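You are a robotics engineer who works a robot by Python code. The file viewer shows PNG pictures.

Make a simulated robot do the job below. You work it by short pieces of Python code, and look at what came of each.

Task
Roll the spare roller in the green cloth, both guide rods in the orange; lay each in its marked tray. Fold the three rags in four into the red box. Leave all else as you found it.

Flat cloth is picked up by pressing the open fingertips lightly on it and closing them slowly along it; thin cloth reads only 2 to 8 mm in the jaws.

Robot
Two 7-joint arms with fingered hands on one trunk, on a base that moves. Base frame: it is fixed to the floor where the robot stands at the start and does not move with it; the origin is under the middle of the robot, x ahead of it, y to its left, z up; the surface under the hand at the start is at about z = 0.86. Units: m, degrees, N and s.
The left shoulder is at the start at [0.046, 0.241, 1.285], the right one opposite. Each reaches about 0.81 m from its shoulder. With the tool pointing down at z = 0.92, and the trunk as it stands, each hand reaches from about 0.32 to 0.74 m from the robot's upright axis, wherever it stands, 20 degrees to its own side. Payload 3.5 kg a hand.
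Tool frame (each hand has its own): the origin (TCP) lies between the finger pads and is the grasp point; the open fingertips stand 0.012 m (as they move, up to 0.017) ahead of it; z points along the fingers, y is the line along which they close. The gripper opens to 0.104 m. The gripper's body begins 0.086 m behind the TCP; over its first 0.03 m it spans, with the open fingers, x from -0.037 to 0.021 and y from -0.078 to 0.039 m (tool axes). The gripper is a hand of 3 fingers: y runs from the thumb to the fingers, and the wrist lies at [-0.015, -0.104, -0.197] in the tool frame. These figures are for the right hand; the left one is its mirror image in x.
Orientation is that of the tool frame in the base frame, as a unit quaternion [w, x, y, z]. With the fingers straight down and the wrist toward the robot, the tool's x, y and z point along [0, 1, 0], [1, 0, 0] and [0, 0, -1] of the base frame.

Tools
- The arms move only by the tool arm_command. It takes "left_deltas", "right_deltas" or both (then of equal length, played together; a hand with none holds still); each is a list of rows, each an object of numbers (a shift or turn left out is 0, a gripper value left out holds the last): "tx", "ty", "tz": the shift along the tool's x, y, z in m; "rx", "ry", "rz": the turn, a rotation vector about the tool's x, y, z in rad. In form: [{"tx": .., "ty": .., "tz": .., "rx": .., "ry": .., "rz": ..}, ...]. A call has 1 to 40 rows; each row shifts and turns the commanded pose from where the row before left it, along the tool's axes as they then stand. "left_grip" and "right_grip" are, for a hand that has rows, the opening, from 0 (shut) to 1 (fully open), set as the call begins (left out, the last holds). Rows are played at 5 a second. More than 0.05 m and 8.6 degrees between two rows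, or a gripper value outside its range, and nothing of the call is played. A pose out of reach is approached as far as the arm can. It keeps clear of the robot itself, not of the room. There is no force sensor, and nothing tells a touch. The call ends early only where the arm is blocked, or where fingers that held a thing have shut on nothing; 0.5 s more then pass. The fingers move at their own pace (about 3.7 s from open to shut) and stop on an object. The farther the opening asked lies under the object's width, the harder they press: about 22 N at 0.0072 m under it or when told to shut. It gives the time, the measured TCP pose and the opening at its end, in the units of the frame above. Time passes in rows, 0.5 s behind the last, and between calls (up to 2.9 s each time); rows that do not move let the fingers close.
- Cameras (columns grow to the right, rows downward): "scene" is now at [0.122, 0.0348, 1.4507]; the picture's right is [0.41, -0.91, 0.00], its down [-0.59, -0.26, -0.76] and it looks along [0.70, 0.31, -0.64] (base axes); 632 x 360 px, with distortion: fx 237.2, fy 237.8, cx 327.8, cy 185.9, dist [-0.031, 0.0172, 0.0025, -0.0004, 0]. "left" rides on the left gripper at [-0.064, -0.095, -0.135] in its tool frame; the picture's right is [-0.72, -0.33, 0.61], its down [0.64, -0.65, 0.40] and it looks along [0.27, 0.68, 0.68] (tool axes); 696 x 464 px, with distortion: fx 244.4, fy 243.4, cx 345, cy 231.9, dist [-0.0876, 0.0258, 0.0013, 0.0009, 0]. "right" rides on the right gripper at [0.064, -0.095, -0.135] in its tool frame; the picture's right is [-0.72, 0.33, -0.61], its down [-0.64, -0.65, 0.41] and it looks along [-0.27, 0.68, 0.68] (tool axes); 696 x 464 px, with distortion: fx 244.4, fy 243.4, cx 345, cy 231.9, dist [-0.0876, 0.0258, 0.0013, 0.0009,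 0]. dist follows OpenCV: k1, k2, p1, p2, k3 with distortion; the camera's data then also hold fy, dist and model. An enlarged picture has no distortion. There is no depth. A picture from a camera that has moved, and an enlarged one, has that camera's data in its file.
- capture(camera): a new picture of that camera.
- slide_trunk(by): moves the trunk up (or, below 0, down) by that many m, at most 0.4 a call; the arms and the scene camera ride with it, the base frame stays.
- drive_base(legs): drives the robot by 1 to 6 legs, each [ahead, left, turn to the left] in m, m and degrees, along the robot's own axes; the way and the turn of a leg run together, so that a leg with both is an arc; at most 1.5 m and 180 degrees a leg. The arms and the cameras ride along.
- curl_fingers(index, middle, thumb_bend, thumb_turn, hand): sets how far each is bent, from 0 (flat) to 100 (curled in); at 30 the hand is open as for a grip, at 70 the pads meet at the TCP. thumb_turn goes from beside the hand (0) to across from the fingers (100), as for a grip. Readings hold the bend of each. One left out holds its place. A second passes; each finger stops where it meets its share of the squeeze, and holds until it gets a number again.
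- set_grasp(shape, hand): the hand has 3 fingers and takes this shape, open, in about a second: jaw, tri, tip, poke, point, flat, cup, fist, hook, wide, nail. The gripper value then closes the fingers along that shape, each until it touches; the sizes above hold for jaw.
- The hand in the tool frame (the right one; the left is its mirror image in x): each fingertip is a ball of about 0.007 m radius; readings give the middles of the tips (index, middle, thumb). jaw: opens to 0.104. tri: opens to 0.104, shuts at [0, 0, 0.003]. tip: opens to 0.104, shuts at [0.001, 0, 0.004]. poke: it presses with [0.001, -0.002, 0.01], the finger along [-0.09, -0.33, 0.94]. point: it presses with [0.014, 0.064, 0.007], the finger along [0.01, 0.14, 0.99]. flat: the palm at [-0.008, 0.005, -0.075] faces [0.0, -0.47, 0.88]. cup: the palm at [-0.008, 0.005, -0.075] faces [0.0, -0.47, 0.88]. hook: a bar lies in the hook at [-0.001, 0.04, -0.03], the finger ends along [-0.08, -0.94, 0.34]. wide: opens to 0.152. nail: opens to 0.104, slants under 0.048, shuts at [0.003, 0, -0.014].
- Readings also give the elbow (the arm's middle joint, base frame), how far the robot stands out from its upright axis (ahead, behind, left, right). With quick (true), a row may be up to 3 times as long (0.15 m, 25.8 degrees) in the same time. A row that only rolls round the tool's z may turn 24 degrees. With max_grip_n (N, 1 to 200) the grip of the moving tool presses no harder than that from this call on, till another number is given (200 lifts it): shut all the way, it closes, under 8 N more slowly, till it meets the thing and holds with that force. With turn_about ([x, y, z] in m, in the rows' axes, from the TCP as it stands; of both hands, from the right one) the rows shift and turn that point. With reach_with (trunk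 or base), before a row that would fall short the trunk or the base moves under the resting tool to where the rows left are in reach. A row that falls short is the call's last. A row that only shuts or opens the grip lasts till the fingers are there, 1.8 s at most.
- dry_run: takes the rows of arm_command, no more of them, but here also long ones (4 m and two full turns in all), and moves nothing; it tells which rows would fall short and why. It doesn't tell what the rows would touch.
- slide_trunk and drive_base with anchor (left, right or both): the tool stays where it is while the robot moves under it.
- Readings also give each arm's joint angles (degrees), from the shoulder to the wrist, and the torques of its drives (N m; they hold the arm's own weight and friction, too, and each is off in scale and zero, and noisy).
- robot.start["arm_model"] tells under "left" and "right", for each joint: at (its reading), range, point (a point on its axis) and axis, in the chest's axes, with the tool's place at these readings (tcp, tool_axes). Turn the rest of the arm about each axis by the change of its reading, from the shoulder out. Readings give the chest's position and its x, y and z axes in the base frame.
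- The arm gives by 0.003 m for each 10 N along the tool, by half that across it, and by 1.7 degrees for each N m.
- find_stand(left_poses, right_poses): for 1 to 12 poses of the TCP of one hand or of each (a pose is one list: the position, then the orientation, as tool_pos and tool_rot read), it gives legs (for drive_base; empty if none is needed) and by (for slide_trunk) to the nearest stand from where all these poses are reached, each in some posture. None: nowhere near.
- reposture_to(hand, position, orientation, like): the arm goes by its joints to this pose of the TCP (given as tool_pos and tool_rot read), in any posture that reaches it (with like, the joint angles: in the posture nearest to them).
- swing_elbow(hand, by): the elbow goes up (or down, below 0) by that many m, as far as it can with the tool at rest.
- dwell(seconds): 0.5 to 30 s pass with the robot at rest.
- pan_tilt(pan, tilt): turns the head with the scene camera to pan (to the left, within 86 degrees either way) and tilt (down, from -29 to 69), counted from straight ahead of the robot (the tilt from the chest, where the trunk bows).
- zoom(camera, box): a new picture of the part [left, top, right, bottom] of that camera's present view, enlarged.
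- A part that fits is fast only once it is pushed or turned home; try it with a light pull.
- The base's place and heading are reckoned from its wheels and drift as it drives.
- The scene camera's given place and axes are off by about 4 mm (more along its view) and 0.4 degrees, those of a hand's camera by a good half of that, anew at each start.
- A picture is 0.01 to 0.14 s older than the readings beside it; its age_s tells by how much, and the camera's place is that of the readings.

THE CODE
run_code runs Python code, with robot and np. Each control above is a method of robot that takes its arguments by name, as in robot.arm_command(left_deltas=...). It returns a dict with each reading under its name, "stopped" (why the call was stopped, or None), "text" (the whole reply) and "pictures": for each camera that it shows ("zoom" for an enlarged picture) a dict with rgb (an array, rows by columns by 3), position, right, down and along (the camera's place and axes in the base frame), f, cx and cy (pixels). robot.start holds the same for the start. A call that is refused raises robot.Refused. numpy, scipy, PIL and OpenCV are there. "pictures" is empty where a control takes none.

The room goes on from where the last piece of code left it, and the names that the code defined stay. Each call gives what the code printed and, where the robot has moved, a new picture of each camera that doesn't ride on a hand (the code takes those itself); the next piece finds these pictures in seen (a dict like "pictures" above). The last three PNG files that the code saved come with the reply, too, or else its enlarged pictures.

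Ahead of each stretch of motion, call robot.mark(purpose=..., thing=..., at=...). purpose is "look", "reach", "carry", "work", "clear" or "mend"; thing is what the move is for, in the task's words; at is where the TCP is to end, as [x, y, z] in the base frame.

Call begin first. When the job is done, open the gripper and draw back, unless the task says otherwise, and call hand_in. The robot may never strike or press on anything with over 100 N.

Request:
begin()

```text
The code runs in /workdir/runs/start0.
time_s: 0.0
left_tool_pos: [0.4757, 0.3359, 1.0451]
left_tool_rot: [0.001, 0.706, 0.708, -0.001]
left_opening: 0.1037
left_shape: jaw
left_bend: [30.0, 30.0, 30.0, 97.0]
left_fingertips: [[-0.0061, 0.0576, 0.0037], [0.0114, 0.0596, 0.0032], [0.0007, -0.0587, 0.002]]
left_joint angles: [25.9, 40.2, -3.8, 118.5, 37.4, -94.9, 20.8]
left_joint torques: [7.7, 5.77, 3.06, 2.99, -0.11, 0.54, 0.07]
left_elbow: [0.158, 0.434, 1.081]
right_tool_pos: [0.5649, -0.049, 1.0245]
right_tool_rot: [0.0, 0.707, 0.707, -0.001]
right_opening: 0.1037
right_shape: jaw
right_bend: [30.0, 30.0, 30.0, 97.0]
right_fingertips: [[0.0054, 0.0577, 0.0028], [-0.0119, 0.0586, 0.0041], [0.0005, -0.0594, 0.002]]
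right_joint angles: [65.9, 14.9, -62.7, 88.7, 28.7, -88.1, 58.5]
right_joint torques: [17.61, -0.28, 5.32, 4.34, -0.22, 0.6, 0.17]
right_elbow: [0.315, -0.293, 1.156]
trunk travel left (down, up): [-0.381, 0.374]
robot x, y, heading: [0.0002, 0.0006, -0.3]
stands out: [0.64, 0.24, 0.51, 0.36]
chest position: [0.026, -0.0, 1.2864]
chest axes: [[0.9974, 0.0, -0.0721], [0.0, 1.0, 0.0], [0.0721, 0.0, 0.9974]]
head pan, tilt: [24.0, 40.1]
at 0 s; pictures: scene
```

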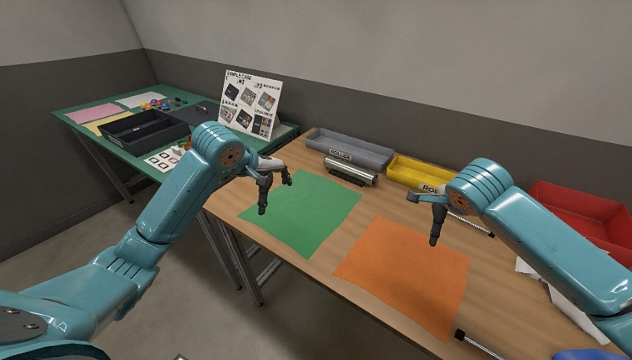

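```python
import numpy as np, cv2
from PIL import Image
print(robot.start.keys())
print(robot.start['arm_model'])
s=robot.start['pictures']['scene']
print({k:v for k,v in s.items() if k!='rgb'})
def sv(p,name,sc=1):
    im=Image.fromarray(np.asarray(p['rgb'] if isinstance(p,dict) else p).astype(np.uint8))
    if sc!=1: im=im.resize((int(im.width*sc),int(im.height*sc)),Image.LANCZOS)
    im.save(name)
sv(s,'s0.png',2.5)
l=robot.capture(camera='left')['pictures']['left']; sv(l,'l0.png',1.6)
r=robot.capture(camera='right')['pictures']['right']; sv(r,'r0.png',1.6)
```

```text
dict_keys(['stopped', 'text', 'time_s', 'left_tool_pos', 'left_tool_rot', 'left_opening', 'left_shape', 'left_bend', 'left_fingertips', 'left_joint angles', 'left_joint torques', 'left_elbow', 'right_tool_pos', 'right_tool_rot', 'right_opening', 'right_shape', 'right_bend', 'right_fingertips', 'right_joint angles', 'right_joint torques', 'right_elbow', 'trunk travel left (down, up)', 'robot x, y, heading', 'stands out', 'chest position', 'chest axes', 'head pan, tilt', 'pictures', 'arm_model'])
{'left': {'at': [25.91, 40.21, -3.78, 118.55, 37.37, -94.93, 20.85], 'range': [[-66.0, 170.0], [-23.0, 147.0], [-147.0, 147.0], [2.0, 144.0], [-164.0, 164.0], [-115.0, 115.0], [-172.0, 172.0]], 'point': [[0.02, 0.1735, 0.0], [0.02, 0.2405, 0.0], [0.0502, 0.2989, -0.0622], [0.147, 0.4338, -0.1958], [0.2254, 0.4179, -0.1473], [0.3476, 0.3512, -0.019], [0.3838, 0.3511, -0.0604]], 'axis': [[0.0, -1.0, 0.0], [0.8995, 0.0, 0.4369], [-0.3337, -0.6456, 0.687], [0.2221, -0.762, -0.6083], [-0.6453, 0.3528, -0.6776], [-0.2671, -0.9352, -0.2325], [-0.6576, 0.0006, 0.7533]], 'slides': [False, False, False, False, False, False, False], 'tcp': [0.466, 0.3359, -0.2082], 'tool_axes': [[-0.001, 1.0, -0.0016], [0.9974, 0.0011, 0.0719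], [0.0719, -0.0016, -0.9974]]}, 'right': {'at': [65.9, 14.89, -62.68, 88.7, 28.67, -88.07, 58.51], 'range': [[-66.0, 170.0], [-23.0, 147.0], [-147.0, 147.0], [2.0, 144.0], [-164.0, 164.0], [-115.0, 115.0], [-172.0, 172.0]], 'point': [[0.02, -0.1735, 0.0], [0.02, -0.2405, 0.0], [0.0998, -0.2638, -0.0357], [0.2974, -0.2934, -0.1097], [0.3595, -0.2253, -0.093], [0.4382, -0.0639, -0.033], [0.4744, -0.064, -0.0745]], 'axis': [[0.0, -1.0, 0.0], [-0.4084, 0.0, -0.9128], [0.8821, -0.257, -0.3947], [0.2552, -0.4436, 0.8591], [0.4157, 0.8526, 0.3168], [0.6427, -0.5218, 0.5609], [0.6571, -0.0008, -0.7538]], 'slides': [False, False, False, False, False, False, False], 'tcp': [0.5565, -0.049, -0.2224], 'tool_axes': [[0.0001, 1.0, -0.001], [0.9975, 0.0, 0.0712], [0.0712, -0.001, -0.9975]]}}
{'position': array([0.122 , 0.0348, 1.4507]), 'right': array([ 0.406 , -0.9139,  0.    ]), 'down': array([-0.5891, -0.2618, -0.7645]), 'along': array([ 0.6986,  0.3104, -0.6447]), 'f': 237.2, 'cx': 327.8, 'cy': 185.9, 'fy': 237.8, 'dist': array([-0.031 ,  0.0172,  0.0025, -0.0004,  0.    ]), 'model': 'radial', 'age_s': 0.029}
at 0 s; pictures: s0.png, l0.png, r0.png
```

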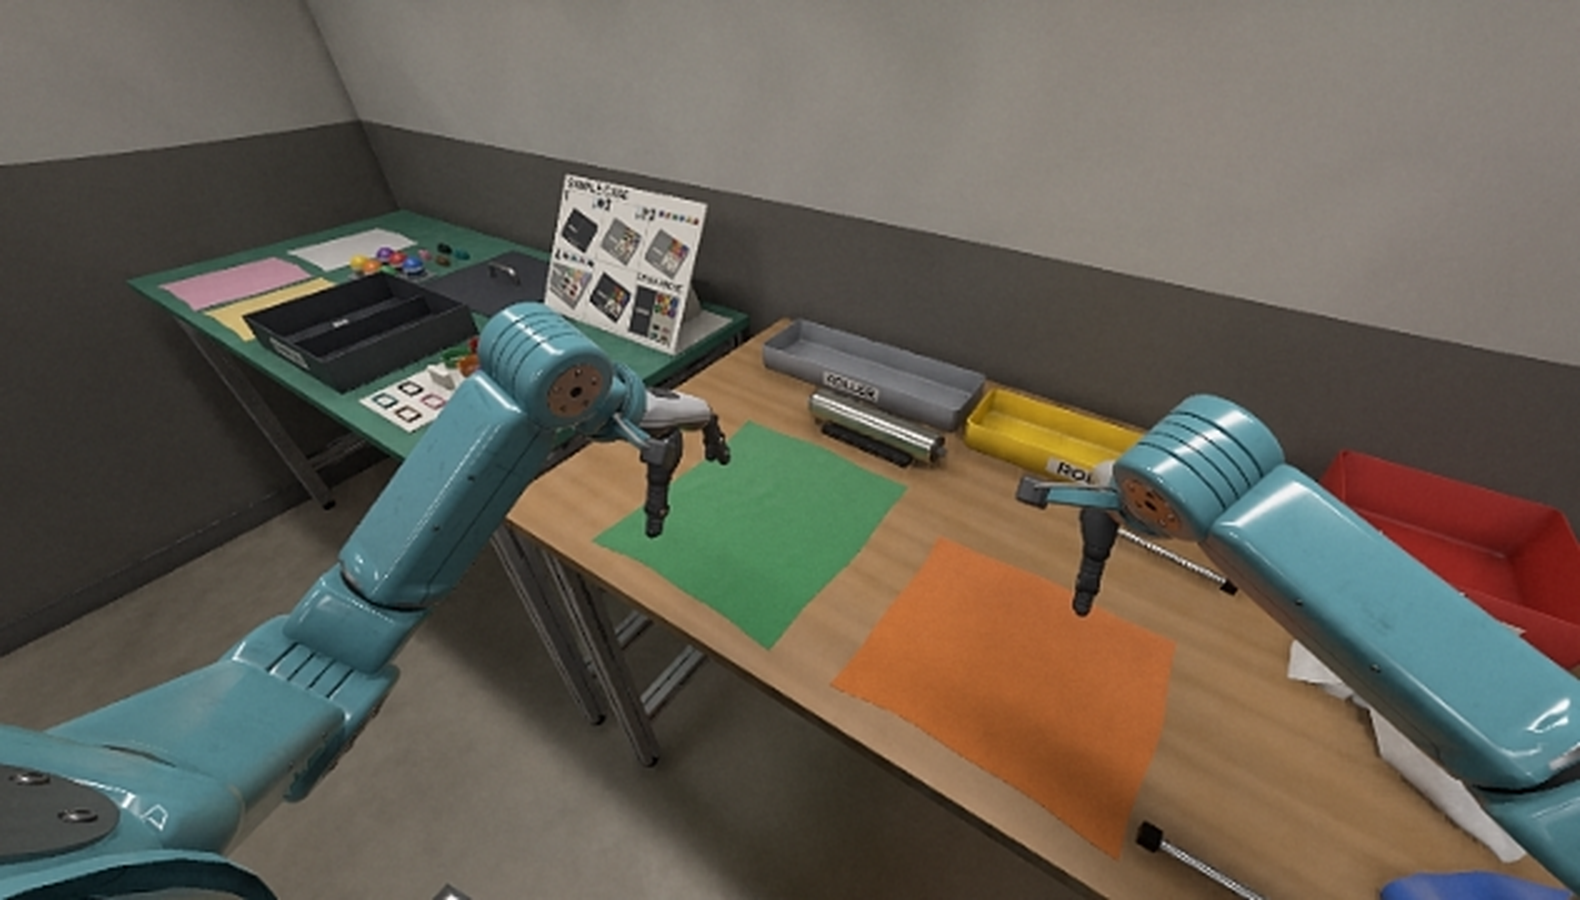

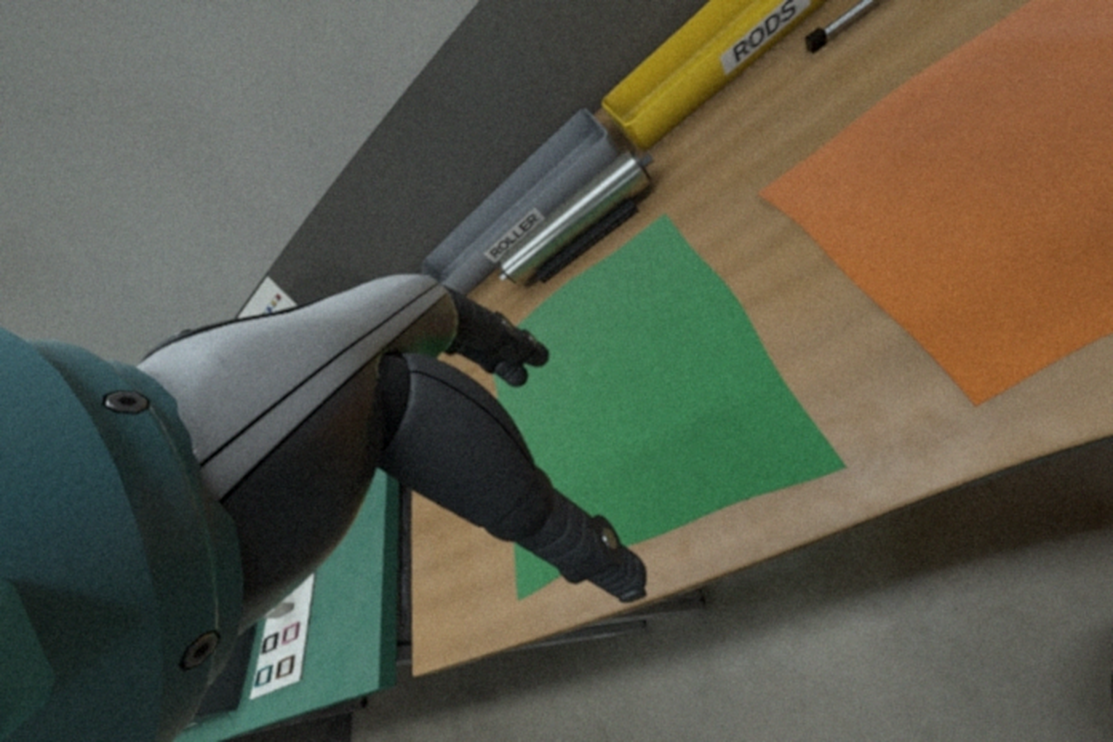

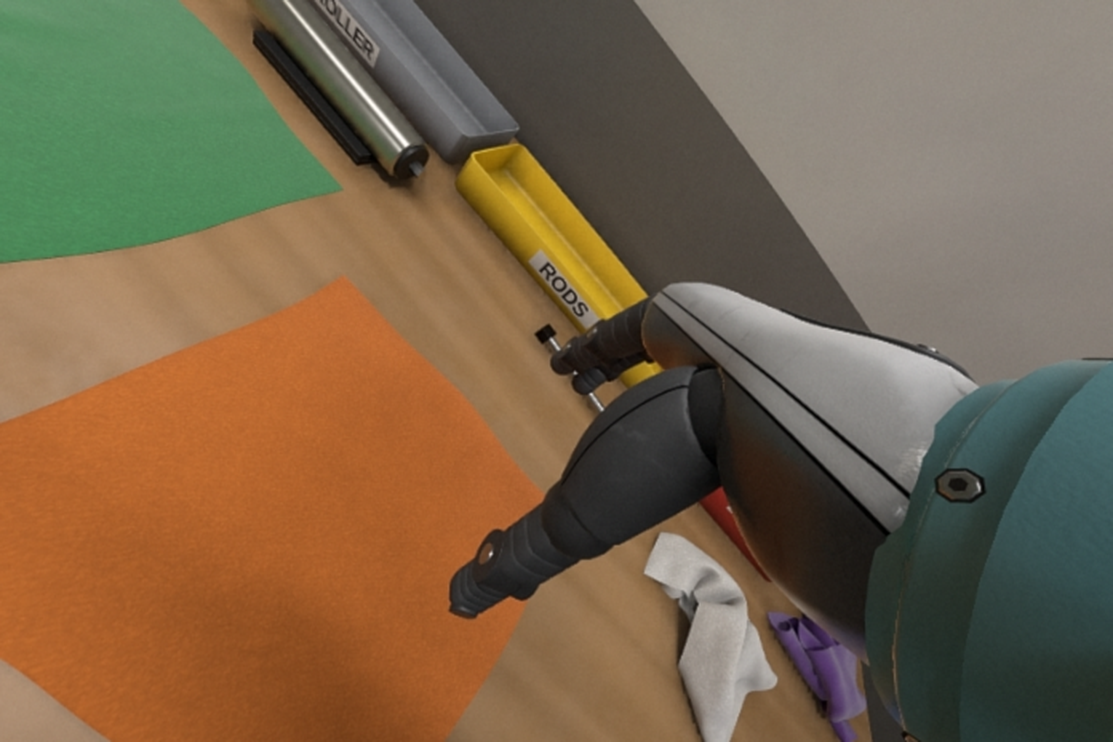

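```python
z=robot.zoom(camera='scene',box=[280,110,420,200])['pictures']['zoom']; print(z['rgb'].shape, {k:v for k,v in z.items() if k!='rgb'}); sv(z,'z0.png')
S0=s
robot.mark(purpose='look',thing='rags and red box',at=[0.5649,-0.049,1.0245])
r=robot.pan_tilt(pan=-35,tilt=45)
print(r['text'])
S1=robot.capture(camera='scene')['pictures']['scene']; sv(S1,'s1.png',2.5)
```

```text
(357, 632, 3) {'position': array([0.122 , 0.0348, 1.4507]), 'right': array([ 0.406 , -0.9139,  0.    ]), 'down': array([-0.5891, -0.2618, -0.7645]), 'along': array([ 0.6986,  0.3104, -0.6447]), 'f': 936.0, 'cx': 227.0, 'cy': 301.9, 'age_s': 0.029}
time_s: 1.7
left_tool_pos: [0.4757, 0.3359, 1.0451]
left_tool_rot: [0.001, 0.706, 0.708, -0.001]
left_opening: 0.1037
left_shape: jaw
left_bend: [30.0, 30.0, 30.0, 97.0]
left_fingertips: [[-0.0061, 0.0576, 0.0037], [0.0114, 0.0596, 0.0032], [0.0007, -0.0587, 0.002]]
left_joint angles: [25.9, 40.2, -3.8, 118.5, 37.4, -94.9, 20.8]
left_joint torques: [7.46, 5.63, 2.94, 2.77, -0.15, 0.53, 0.06]
left_elbow: [0.158, 0.434, 1.081]
right_tool_pos: [0.5649, -0.0491, 1.0245]
right_tool_rot: [0.0, 0.707, 0.707, -0.001]
right_opening: 0.1037
right_shape: jaw
right_bend: [30.0, 30.0, 30.0, 97.0]
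right_fingertips: [[0.0054, 0.0577, 0.0028], [-0.0119, 0.0586, 0.0041], [0.0005, -0.0594, 0.002]]
right_joint angles: [65.9, 14.9, -62.7, 88.7, 28.7, -88.1, 58.5]
right_joint torques: [17.64, -0.38, 5.28, 4.35, -0.21, 0.58, 0.16]
right_elbow: [0.315, -0.293, 1.156]
trunk travel left (down, up): [-0.381, 0.374]
robot x, y, heading: [0.0002, 0.0006, -0.3]
stands out: [0.64, 0.24, 0.51, 0.36]
chest position: [0.026, -0.0, 1.2864]
chest axes: [[0.9974, 0.0, -0.0721], [0.0, 1.0, 0.0], [0.0721, 0.0, 0.9974]]
head pan, tilt: [-35.0, 45.0]
at 2 s; pictures: scene, z0.png, s1.png
```

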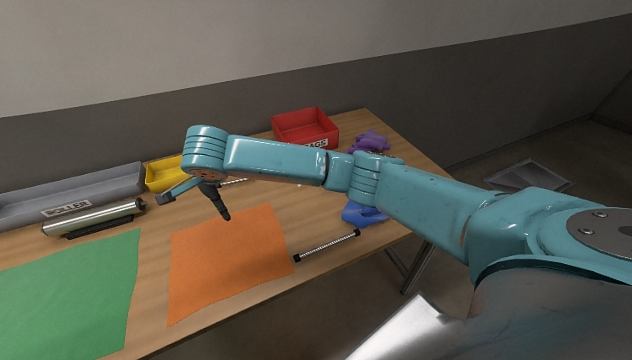

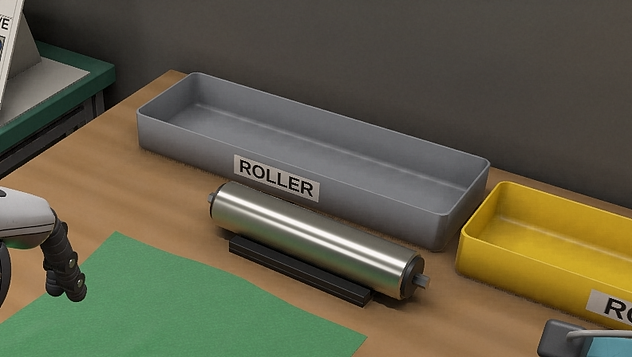

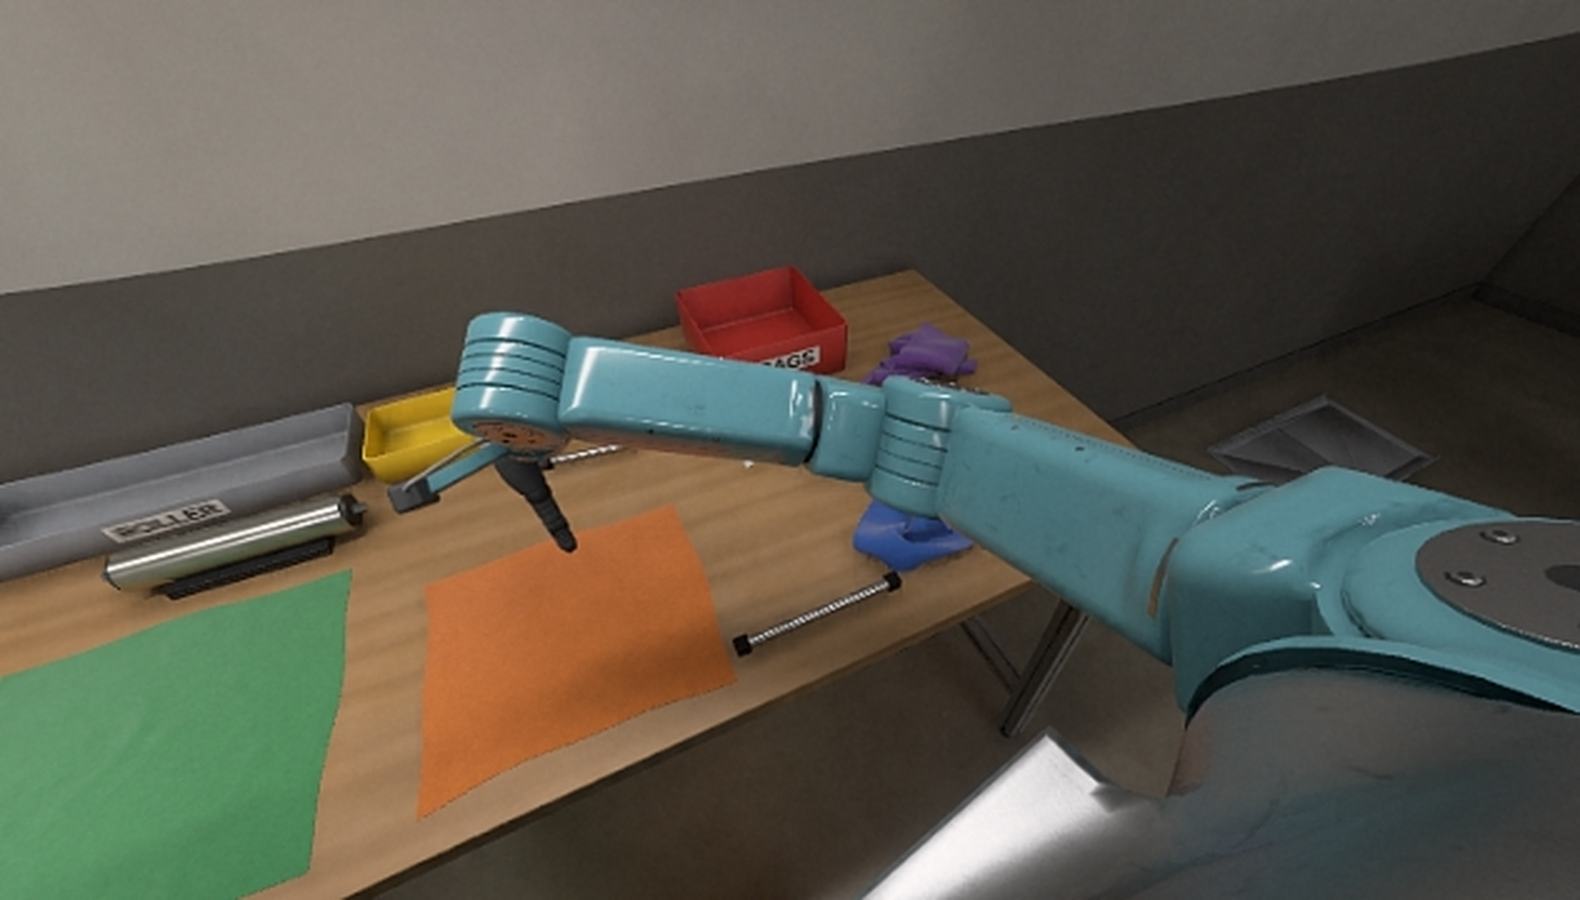

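```python
from scipy.spatial.transform import Rotation as Rot
def camK(p):
    K=np.array([[p['f'],0,p['cx']],[0,p.get('fy',p['f']),p['cy']],[0,0,1.]])
    d=np.array(p.get('dist',np.zeros(5)),float)
    R=np.array([p['right'],p['down'],p['along']],float)
    return K,d,R,np.array(p['position'],float)
def proj(p,P):
    K,d,R,c=camK(p); P=np.atleast_2d(np.array(P,float))
    X=(P-c)@R.T
    z=np.where(X[:,2]>1e-3,X[:,2],np.nan)
    x=X[:,0]/z; y=X[:,1]/z; r2=x*x+y*y
    r2=np.where(r2>5,np.nan,r2)
    k=1+d[0]*r2+d[1]*r2**2+d[4]*r2**3
    xd=x*k+2*d[2]*x*y+d[3]*(r2+2*x*x); yd=y*k+d[2]*(r2+2*y*y)+2*d[3]*x*y
    return np.c_[K[0,0]*xd+K[0,2],K[1,1]*yd+K[1,2]]
def ray(p,uv):
    K,d,R,c=camK(p)
    n=cv2.undistortPointsIter(np.array(uv,float).reshape(-1,1,2),K,d,None,None,(3,100,1e-9)).reshape(-1,2)
    D=np.c_[n,np.ones(len(n))]@R
    return c,D/np.linalg.norm(D,axis=1,keepdims=True)
def unp(p,uv,z=0.86):
    c,D=ray(p,uv); t=(z-c[2])/D[:,2]
    o=c+D*t[:,None]
    return o[0] if np.ndim(uv)==1 else o
def tri(*obs):
    A=np.zeros((3,3));b=np.zeros(3);L=[]
    for p,uv in obs:
        c,D=ray(p,uv);d=D[0];M=np.eye(3)-np.outer(d,d);A+=M;b+=M@c;L.append((M,c))
    X=np.linalg.solve(A,b)
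    return X,[round(float(np.linalg.norm(M@(X-c))),4) for M,c in L]
def top(p,x0,x1,y0,y1,z=0.86,res=0.001,grid=0.05,name=None):
    xs=np.arange(x1,x0,-res); ys=np.arange(y1,y0,-res)
    Y,X=np.meshgrid(ys,xs)
    uv=proj(p,np.c_[X.ravel(),Y.ravel(),np.full(X.size,z)])
    uv=np.nan_to_num(uv,nan=-10).astype(np.float32).reshape(X.shape+(2,))
    im=cv2.remap(np.ascontiguousarray(p['rgb']).astype(np.uint8),uv[...,0],uv[...,1],cv2.INTER_CUBIC)
    if grid:
        ov=im.copy()
        for gx in np.arange(np.ceil(x0/grid)*grid,x1,grid):
            v=int(round((x1-gx)/res)); cv2.line(ov,(0,v),(im.shape[1],v),(255,255,255),1)
        for gy in np.arange(np.ceil(y0/grid)*grid,y1,grid):
            u=int(round((y1-gy)/res)); cv2.line(ov,(u,0),(u,im.shape[0]),(255,255,255),1)
        im=cv2.addWeighted(im,0.75,ov,0.25,0)
        for gx in np.arange(np.ceil(x0/grid)*grid,x1,grid):
            v=int(round((x1-gx)/res)); cv2.putText(im,'%.2f'%gx,(2,v-2),0,0.4,(0,255,255),1)
        for gy in np.arange(np.ceil(y0/grid)*grid,y1,grid):
            u=int(round((y1-gy)/res)); cv2.putText(im,'%.2f'%gy,(u+1,12),0,0.4,(0,255,255),1)
    if name: Image.fromarray(im).save(name)
    return im
L0=l; R0=robot.capture(camera='right')['pictures']['right']
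top(S0,0.25,1.0,-0.5,0.8,name='t0.png')
top(S1,0.25,1.0,-1.1,0.4,name='t1.png')
top(R0,0.25,1.0,-1.0,0.5,name='t2.png')
# table height by triangulation: green corner far right
print(tri((S0,[906/2.5,487/2.5]),(L0,[666/1.6,213/1.6]),(R0,[342/1.6,190/1.6]),(S1,[352/2.5,570/2.5])))
print(tri((S0,[939/2.5,538/2.5]),(L0,[760/1.6,194/1.6]),(R0,[344/1.6,277/1.6]),(S1,[426/2.5,587/2.5])))
print(tri((S0,[770/2.5,649/2.5]),(L0,[846/1.6,466/1.6]),(S1,[307/2.5,874/2.5])))
print(tri((S0,[832/2.5,685/2.5]),(L0,[977/1.6,406/1.6]),(S1,[417/2.5,820/2.5])))
```

```text
(array([0.7645814 , 0.17764759, 0.86351797]), [0.0031, 0.0039, 0.0018, 0.0026])
(array([0.68671521, 0.1083324 , 0.86338487]), [0.0018, 0.0033, 0.0005, 0.0016])
(array([0.44469799, 0.23925866, 0.85977431]), [0.0004, 0.0024, 0.0025])
(array([0.4338551 , 0.15865005, 0.85900282]), [0.0004, 0.0014, 0.0012])
at 2 s; pictures: t0.png, t1.png, t2.png
```

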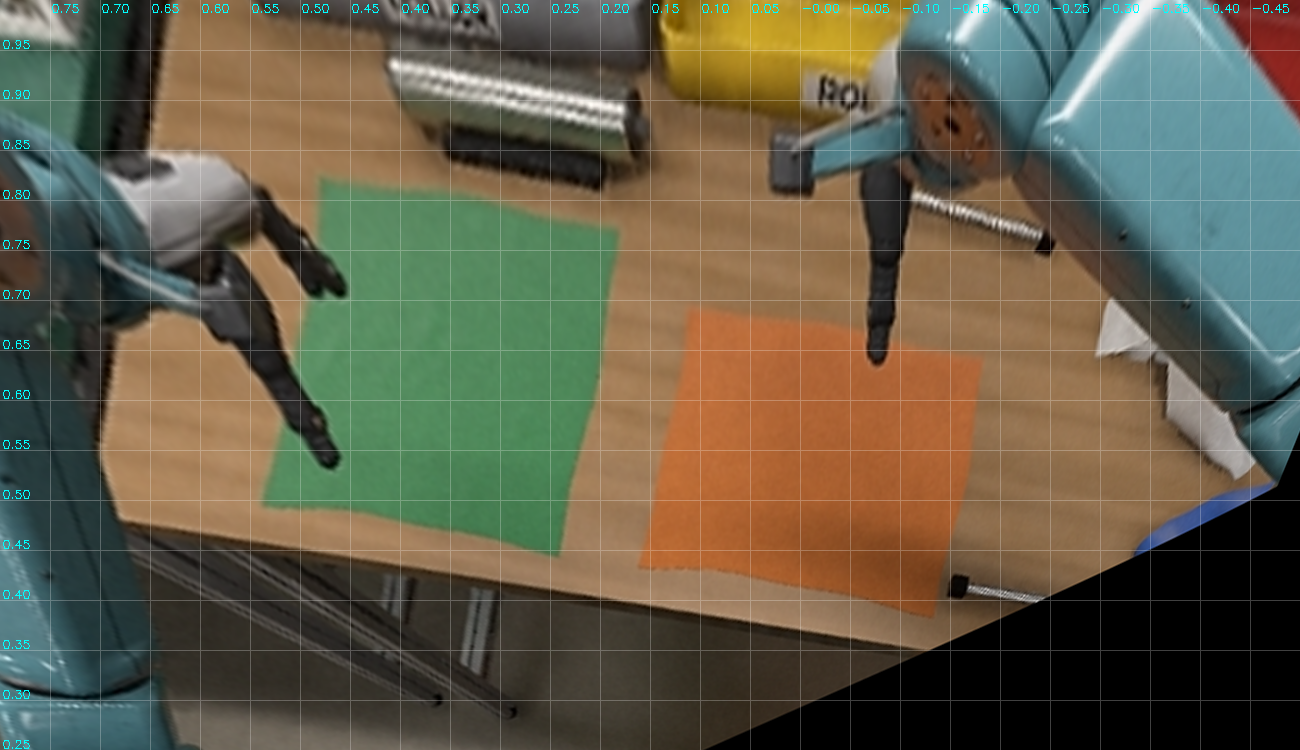

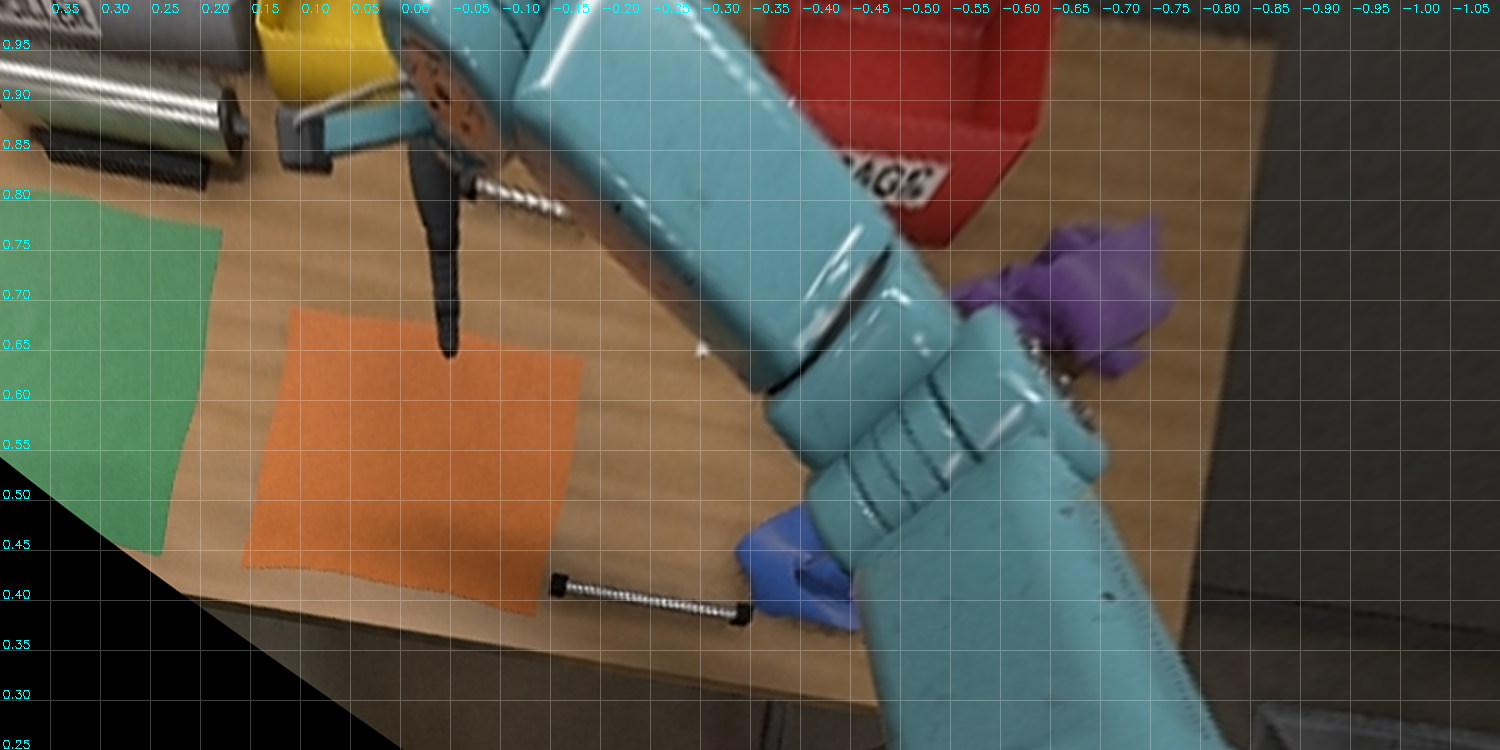

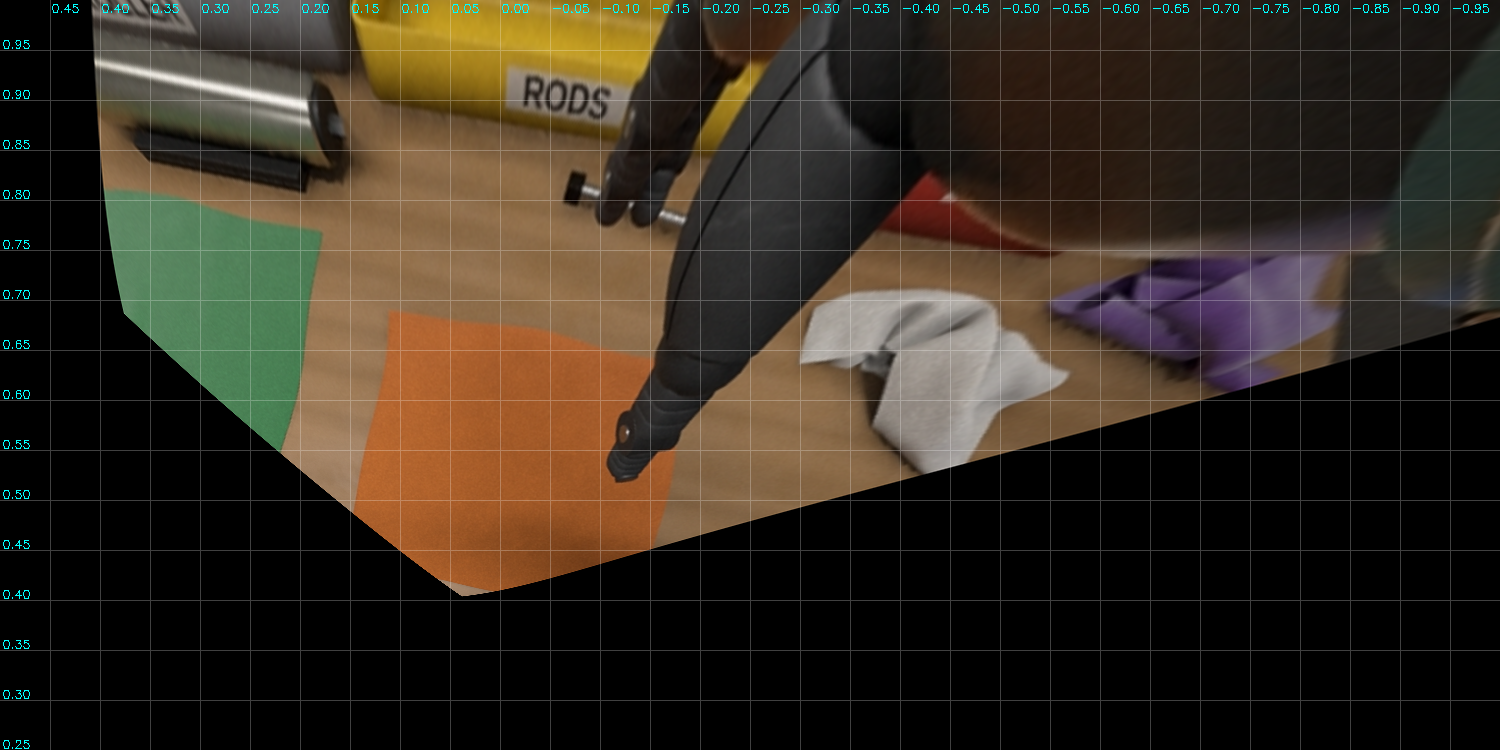

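```python
def zm(cam,box,name=None,sc=2):
    z=robot.zoom(camera=cam,box=box)['pictures']['zoom']
    if name: sv(z,name,sc)
    return z
Zr1=zm('scene',[280,215,380,272],'z1.png')
Zro=zm('scene',[30,180,160,255],'z2.png')
Zro2=zm('right',[140,0,320,130],'z3.png')
```

```text
at 2 s; pictures: z1.png, z2.png, z3.png
```

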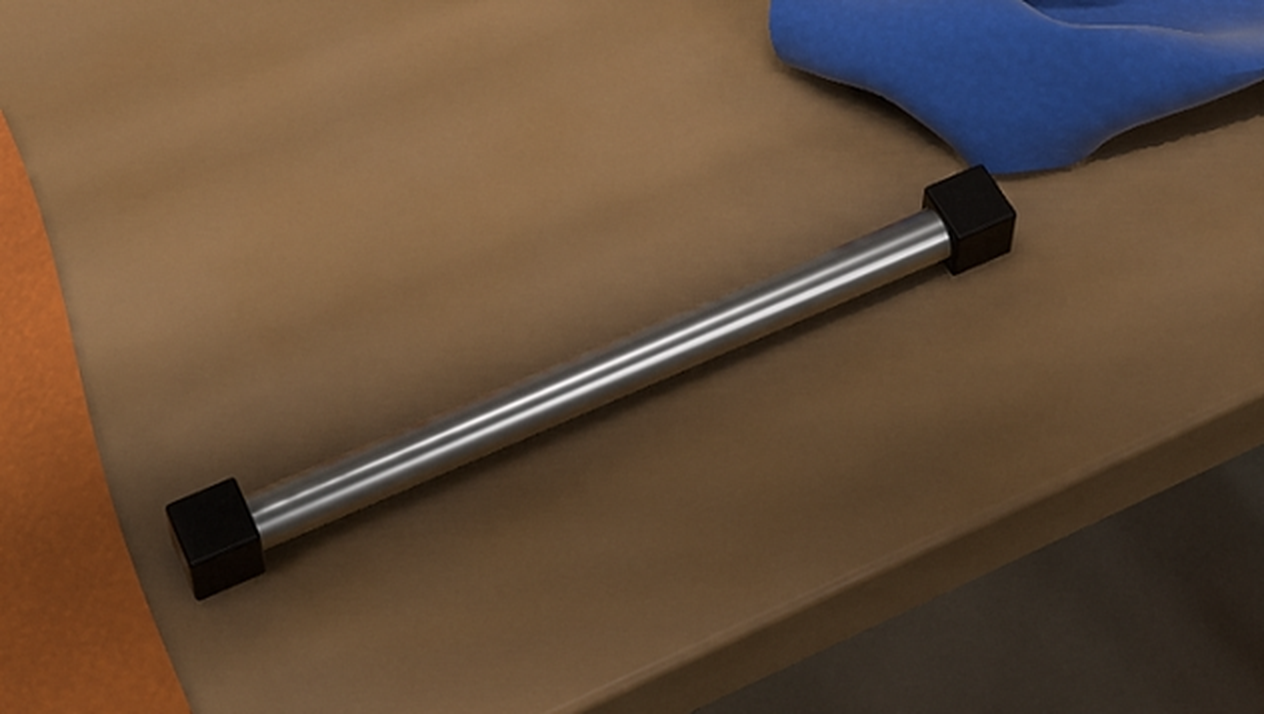

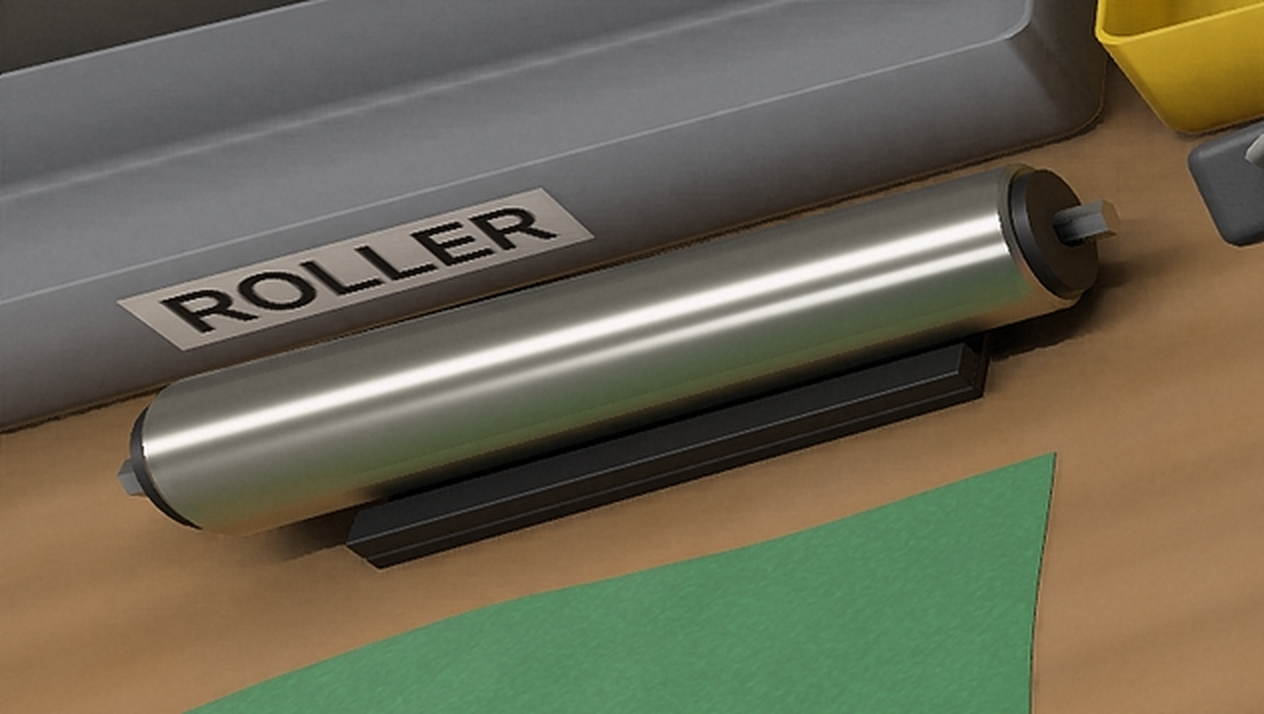

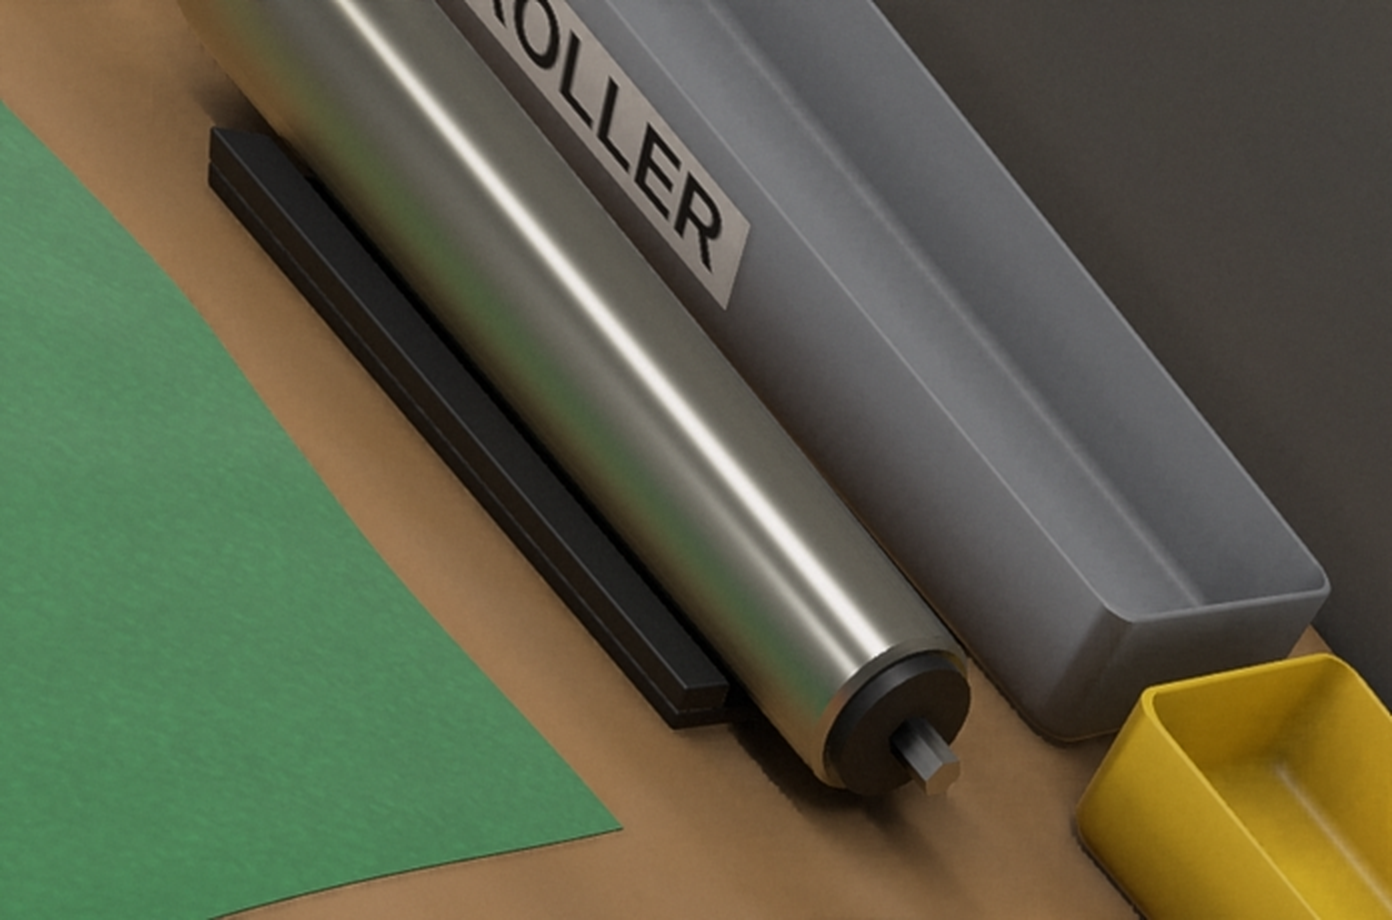

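```python
A=np.radians(-9.0); U=np.array([np.cos(A),np.sin(A),0]); V=np.array([-np.sin(A),np.cos(A),0]); EZ=np.array([0,0,1.])
def uv_(P): P=np.asarray(P); return np.round(np.stack([P@U,P@V,P[...,2]],-1),4)
Z0=z
a=tri((Z0,[428,283]),(Zro,[556,108.5]),(Zro2,[470,389])); print('right stub',a,uv_(a[0]))
ZL=zm('left',[250,40,450,200],'z4.png')
a=tri((Z0,[210,198]),(Zro,[61,239]),(L0,[500/1.6,278/1.6])); print('left stub',a,uv_(a[0]))
# silhouettes of roller
for p,pts in [(Zro,[(600/2,270/2),(600/2,447/2)]),(Z0,[(320,216),(305,258)])]:
    print(uv_(unp(p,pts,0.89)))
# tray corners
print('tray rim right front',uv_(tri((Z0,[444,216]),(Zro,[1018/2,33/2]),(Zro2,[1118/2,617/2]))[0]))
print('tray rim right back',uv_(tri((Z0,[489,162]),(Zro2,[1328/2,582/2]))[0]))
print('tray base',uv_(unp(Z0,[(140,145),(440,251)])))
print('tray rim',uv_(unp(Z0,[(136,110),(190,73),(489,162),(444,216)],0.905)))
print('yellow rim left front',uv_(tri((Z0,[462,232]),(Zro2,[1145/2,692/2]),(Zro,[1103/2,40/2]))[0]))
print('yellow rim left back',uv_(tri((Z0,[499,182]),(Zro2,[1330/2,655/2]))[0]))
print('cradle',uv_(unp(Zro,[(380/2,568/2),(983/2,395/2)])))
print('rod1',uv_(unp(Zr1,[(198/2,600/2),(264/2,572/2),(955/2,274/2),(1010/2,253/2)])))
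for zz in (0.876,0.878):
  print('rod1 top',uv_(unp(Zr1,[(166/2,503/2),(235/2,478/2),(258/2,535/2),(188/2,561/2),(923/2,188/2),(982/2,164/2),(1016/2,212/2),(956/2,236/2)],zz)))
print(uv_(np.array([(0.494,0.54,.86),(0.445,0.24,.86),(0.77,0.18,.86),(0.822,0.48,.86),(0.433,0.16,.86),(0.385,-0.135,.86),(0.643,-0.182,.86),(0.692,0.112,.86)])))
```

```text
right stub (array([0.83861994, 0.14205027, 0.8843447 ]), [0.0008, 0.0007, 0.0004]) [0.8061 0.2715 0.8843]
left stub (array([0.87455425, 0.38911335, 0.89655939]), [0.0023, 0.0011, 0.0032]) [0.8029 0.5211 0.8966]
[[0.8448 0.4147 0.89  ]
 [0.7617 0.401  0.89  ]]
[[0.8422 0.4093 0.89  ]
 [0.7709 0.3872 0.89  ]]
tray rim right front [0.8956 0.295  0.9025]
tray rim right back [1.0119 0.2916 0.9079]
tray base [[0.8944 0.6854 0.86  ]
 [0.8933 0.2924 0.86  ]]
tray rim [[0.8973 0.6902 0.905 ]
 [1.0118 0.691  0.905 ]
 [1.0148 0.2936 0.905 ]
 [0.8912 0.2942 0.905 ]]
yellow rim left front [0.874  0.2671 0.9061]
yellow rim left back [0.992  0.2706 0.9005]
cradle [[0.7724 0.4753 0.86  ]
 [0.767  0.3172 0.86  ]]
rod1 [[ 0.4218 -0.0832  0.86  ]
 [ 0.4216 -0.0979  0.86  ]
 [ 0.4209 -0.2668  0.86  ]
 [ 0.4202 -0.2811  0.86  ]]
rod1 top [[ 0.4368 -0.0833  0.876 ]
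 [ 0.4358 -0.0984  0.876 ]
 [ 0.4215 -0.098   0.876 ]
 [ 0.4224 -0.0829  0.876 ]
 [ 0.4354 -0.2655  0.876 ]
 [ 0.4352 -0.2809  0.876 ]
 [ 0.4206 -0.2811  0.876 ]
 [ 0.421  -0.2656  0.876 ]]
rod1 top [[ 0.4356 -0.0831  0.878 ]
 [ 0.4347 -0.0981  0.878 ]
 [ 0.4205 -0.0977  0.878 ]
 [ 0.4213 -0.0827  0.878 ]
 [ 0.4343 -0.2646  0.878 ]
 [ 0.4341 -0.2801  0.878 ]
 [ 0.4195 -0.2802  0.878 ]
 [ 0.42   -0.2648  0.878 ]]
[[ 0.4034  0.6106  0.86  ]
 [ 0.402   0.3067  0.86  ]
 [ 0.7324  0.2982  0.86  ]
 [ 0.7368  0.6027  0.86  ]
 [ 0.4026  0.2258  0.86  ]
 [ 0.4014 -0.0731  0.86  ]
 [ 0.6636 -0.0792  0.86  ]
 [ 0.666   0.2189  0.86  ]]
at 2 s; pictures: z4.png
```

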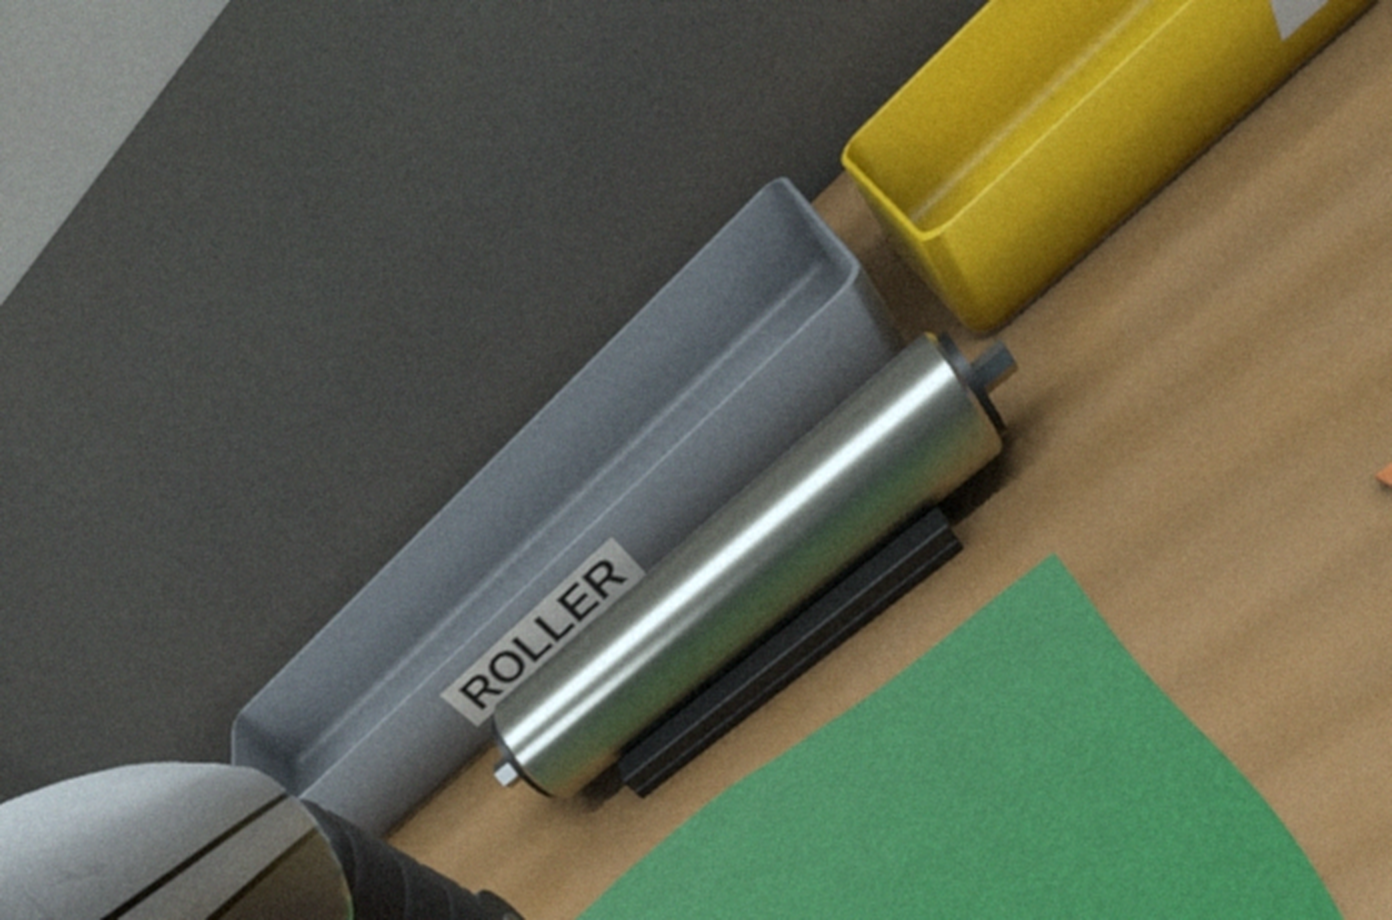

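```python
def W(u,v,z): return U*u+V*v+EZ*z
def q2R(q): return Rot.from_quat([q[1],q[2],q[3],q[0]])
def R2q(R): q=R.as_quat(); return [float(q[3]),float(q[0]),float(q[1]),float(q[2])]
R_down=Rot.from_matrix(np.array([[0,1,0],[1,0,0],[0,0,-1.]]).T)
def ori(yaw=0,tilt=0,roll=0):
    # yaw about z rel. to table, tilt: fingers point forward (+), roll: fingers point to the hand's left(+)
    return Rot.from_euler('z',np.degrees(A)+yaw,degrees=True)*Rot.from_euler('y',-tilt,degrees=True)*Rot.from_euler('x',roll,degrees=True)*R_down
def pose(u,v,z,**k): return [float(x) for x in W(u,v,z)]+R2q(ori(**k))
print(ori(tilt=30).as_matrix().round(2))
for t in (0,20,40):
    print(t,robot.find_stand(left_poses=[pose(0.953,0.49,0.9,tilt=t)])['text'])
print(robot.find_stand(left_poses=[pose(0.802,0.398,0.89,tilt=10),pose(0.41,0.53,0.87),pose(0.55,0.454,0.89)],right_poses=[pose(0.41,0.37,0.87),pose(0.6,0.37,0.87)])['text'])
print(robot.find_stand(left_poses=[pose(0.953,0.49,0.9,tilt=20),pose(0.802,0.398,0.89,tilt=10),pose(0.41,0.53,0.87),pose(0.55,0.454,0.89)],right_poses=[pose(0.41,0.37,0.87),pose(0.6,0.37,0.87)]))
print(robot.dry_run(left_deltas=[{'ty':0.45,'tz':0.13}])['text'])
print([m for m in dir(robot) if not m.startswith('_')])
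```

```text
[[ 0.16  0.86  0.49]
 [ 0.99 -0.14 -0.08]
 [-0.    0.5  -0.87]]
0 legs: [[0.3, 0.15, 0.0], [0.0, 0.0, -30.0]]
by: -0.1
20 legs: [[0.3, 0.15, 0.0], [0.0, 0.0, -15.0]]
by: -0.1
40 legs: [[0.3, 0.15, 0.0], [0.0, 0.0, -15.0]]
by: -0.1
legs: [[0.15, 0.225, 0.0], [0.0, 0.0, -15.0]]
by: 0.0
{'stopped': None, 'text': 'legs: [[0.225, 0.75, 0.0], [0.0, 0.0, -60.0]]\nby: -0.3', 'legs': [[0.225, 0.75, 0.0], [0.0, 0.0, -60.0]], 'by': -0.3, 'pictures': {}}
left hand would fall short: row 1 (row 1: the arm is stretched; short by 0.223 m and 0.0 degrees; no clear posture reaches the last pose from here; it does with the base 0.2 m ahead and 0.0 to the left and the trunk moved by -0.3; with reach_with the robot looks for a place from which the rows are in reach)
left fingertips at the last pose, as now bent (base frame): [[0.984, 0.33, 0.912], [0.985, 0.347, 0.911], [0.867, 0.336, 0.913]]
['Refused', 'start']
at 2 s; pictures: scene
```

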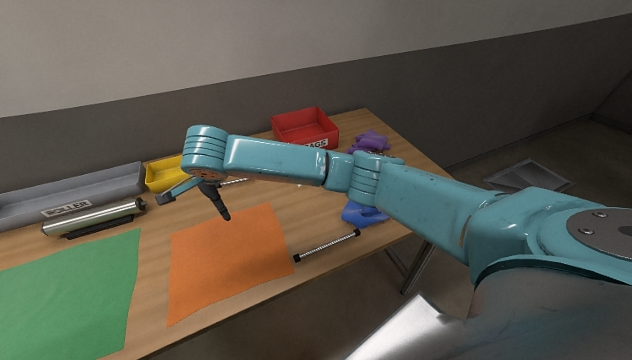

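```python
robot.mark(purpose='look',thing='table edge and own base',at=[0.5649,-0.049,1.0245])
st=robot.pan_tilt(pan=0,tilt=64)
S2=robot.capture(camera='scene')['pictures']['scene']; sv(S2,'s2.png',2.5)
print({k:v for k,v in S2.items() if k!='rgb'})
```

```text
{'position': array([ 1.0590e-01, -1.0000e-04,  1.4193e+00]), 'right': array([-0.0018, -1.    ,  0.    ]), 'down': array([-0.8992,  0.0016, -0.4375]), 'along': array([ 4.375e-01, -8.000e-04, -8.992e-01]), 'f': 237.2, 'cx': 327.8, 'cy': 185.9, 'fy': 237.8, 'dist': array([-0.031 ,  0.0172,  0.0025, -0.0004,  0.    ]), 'model': 'radial', 'age_s': 0.04}
at 3 s; pictures: scene, s2.png
```

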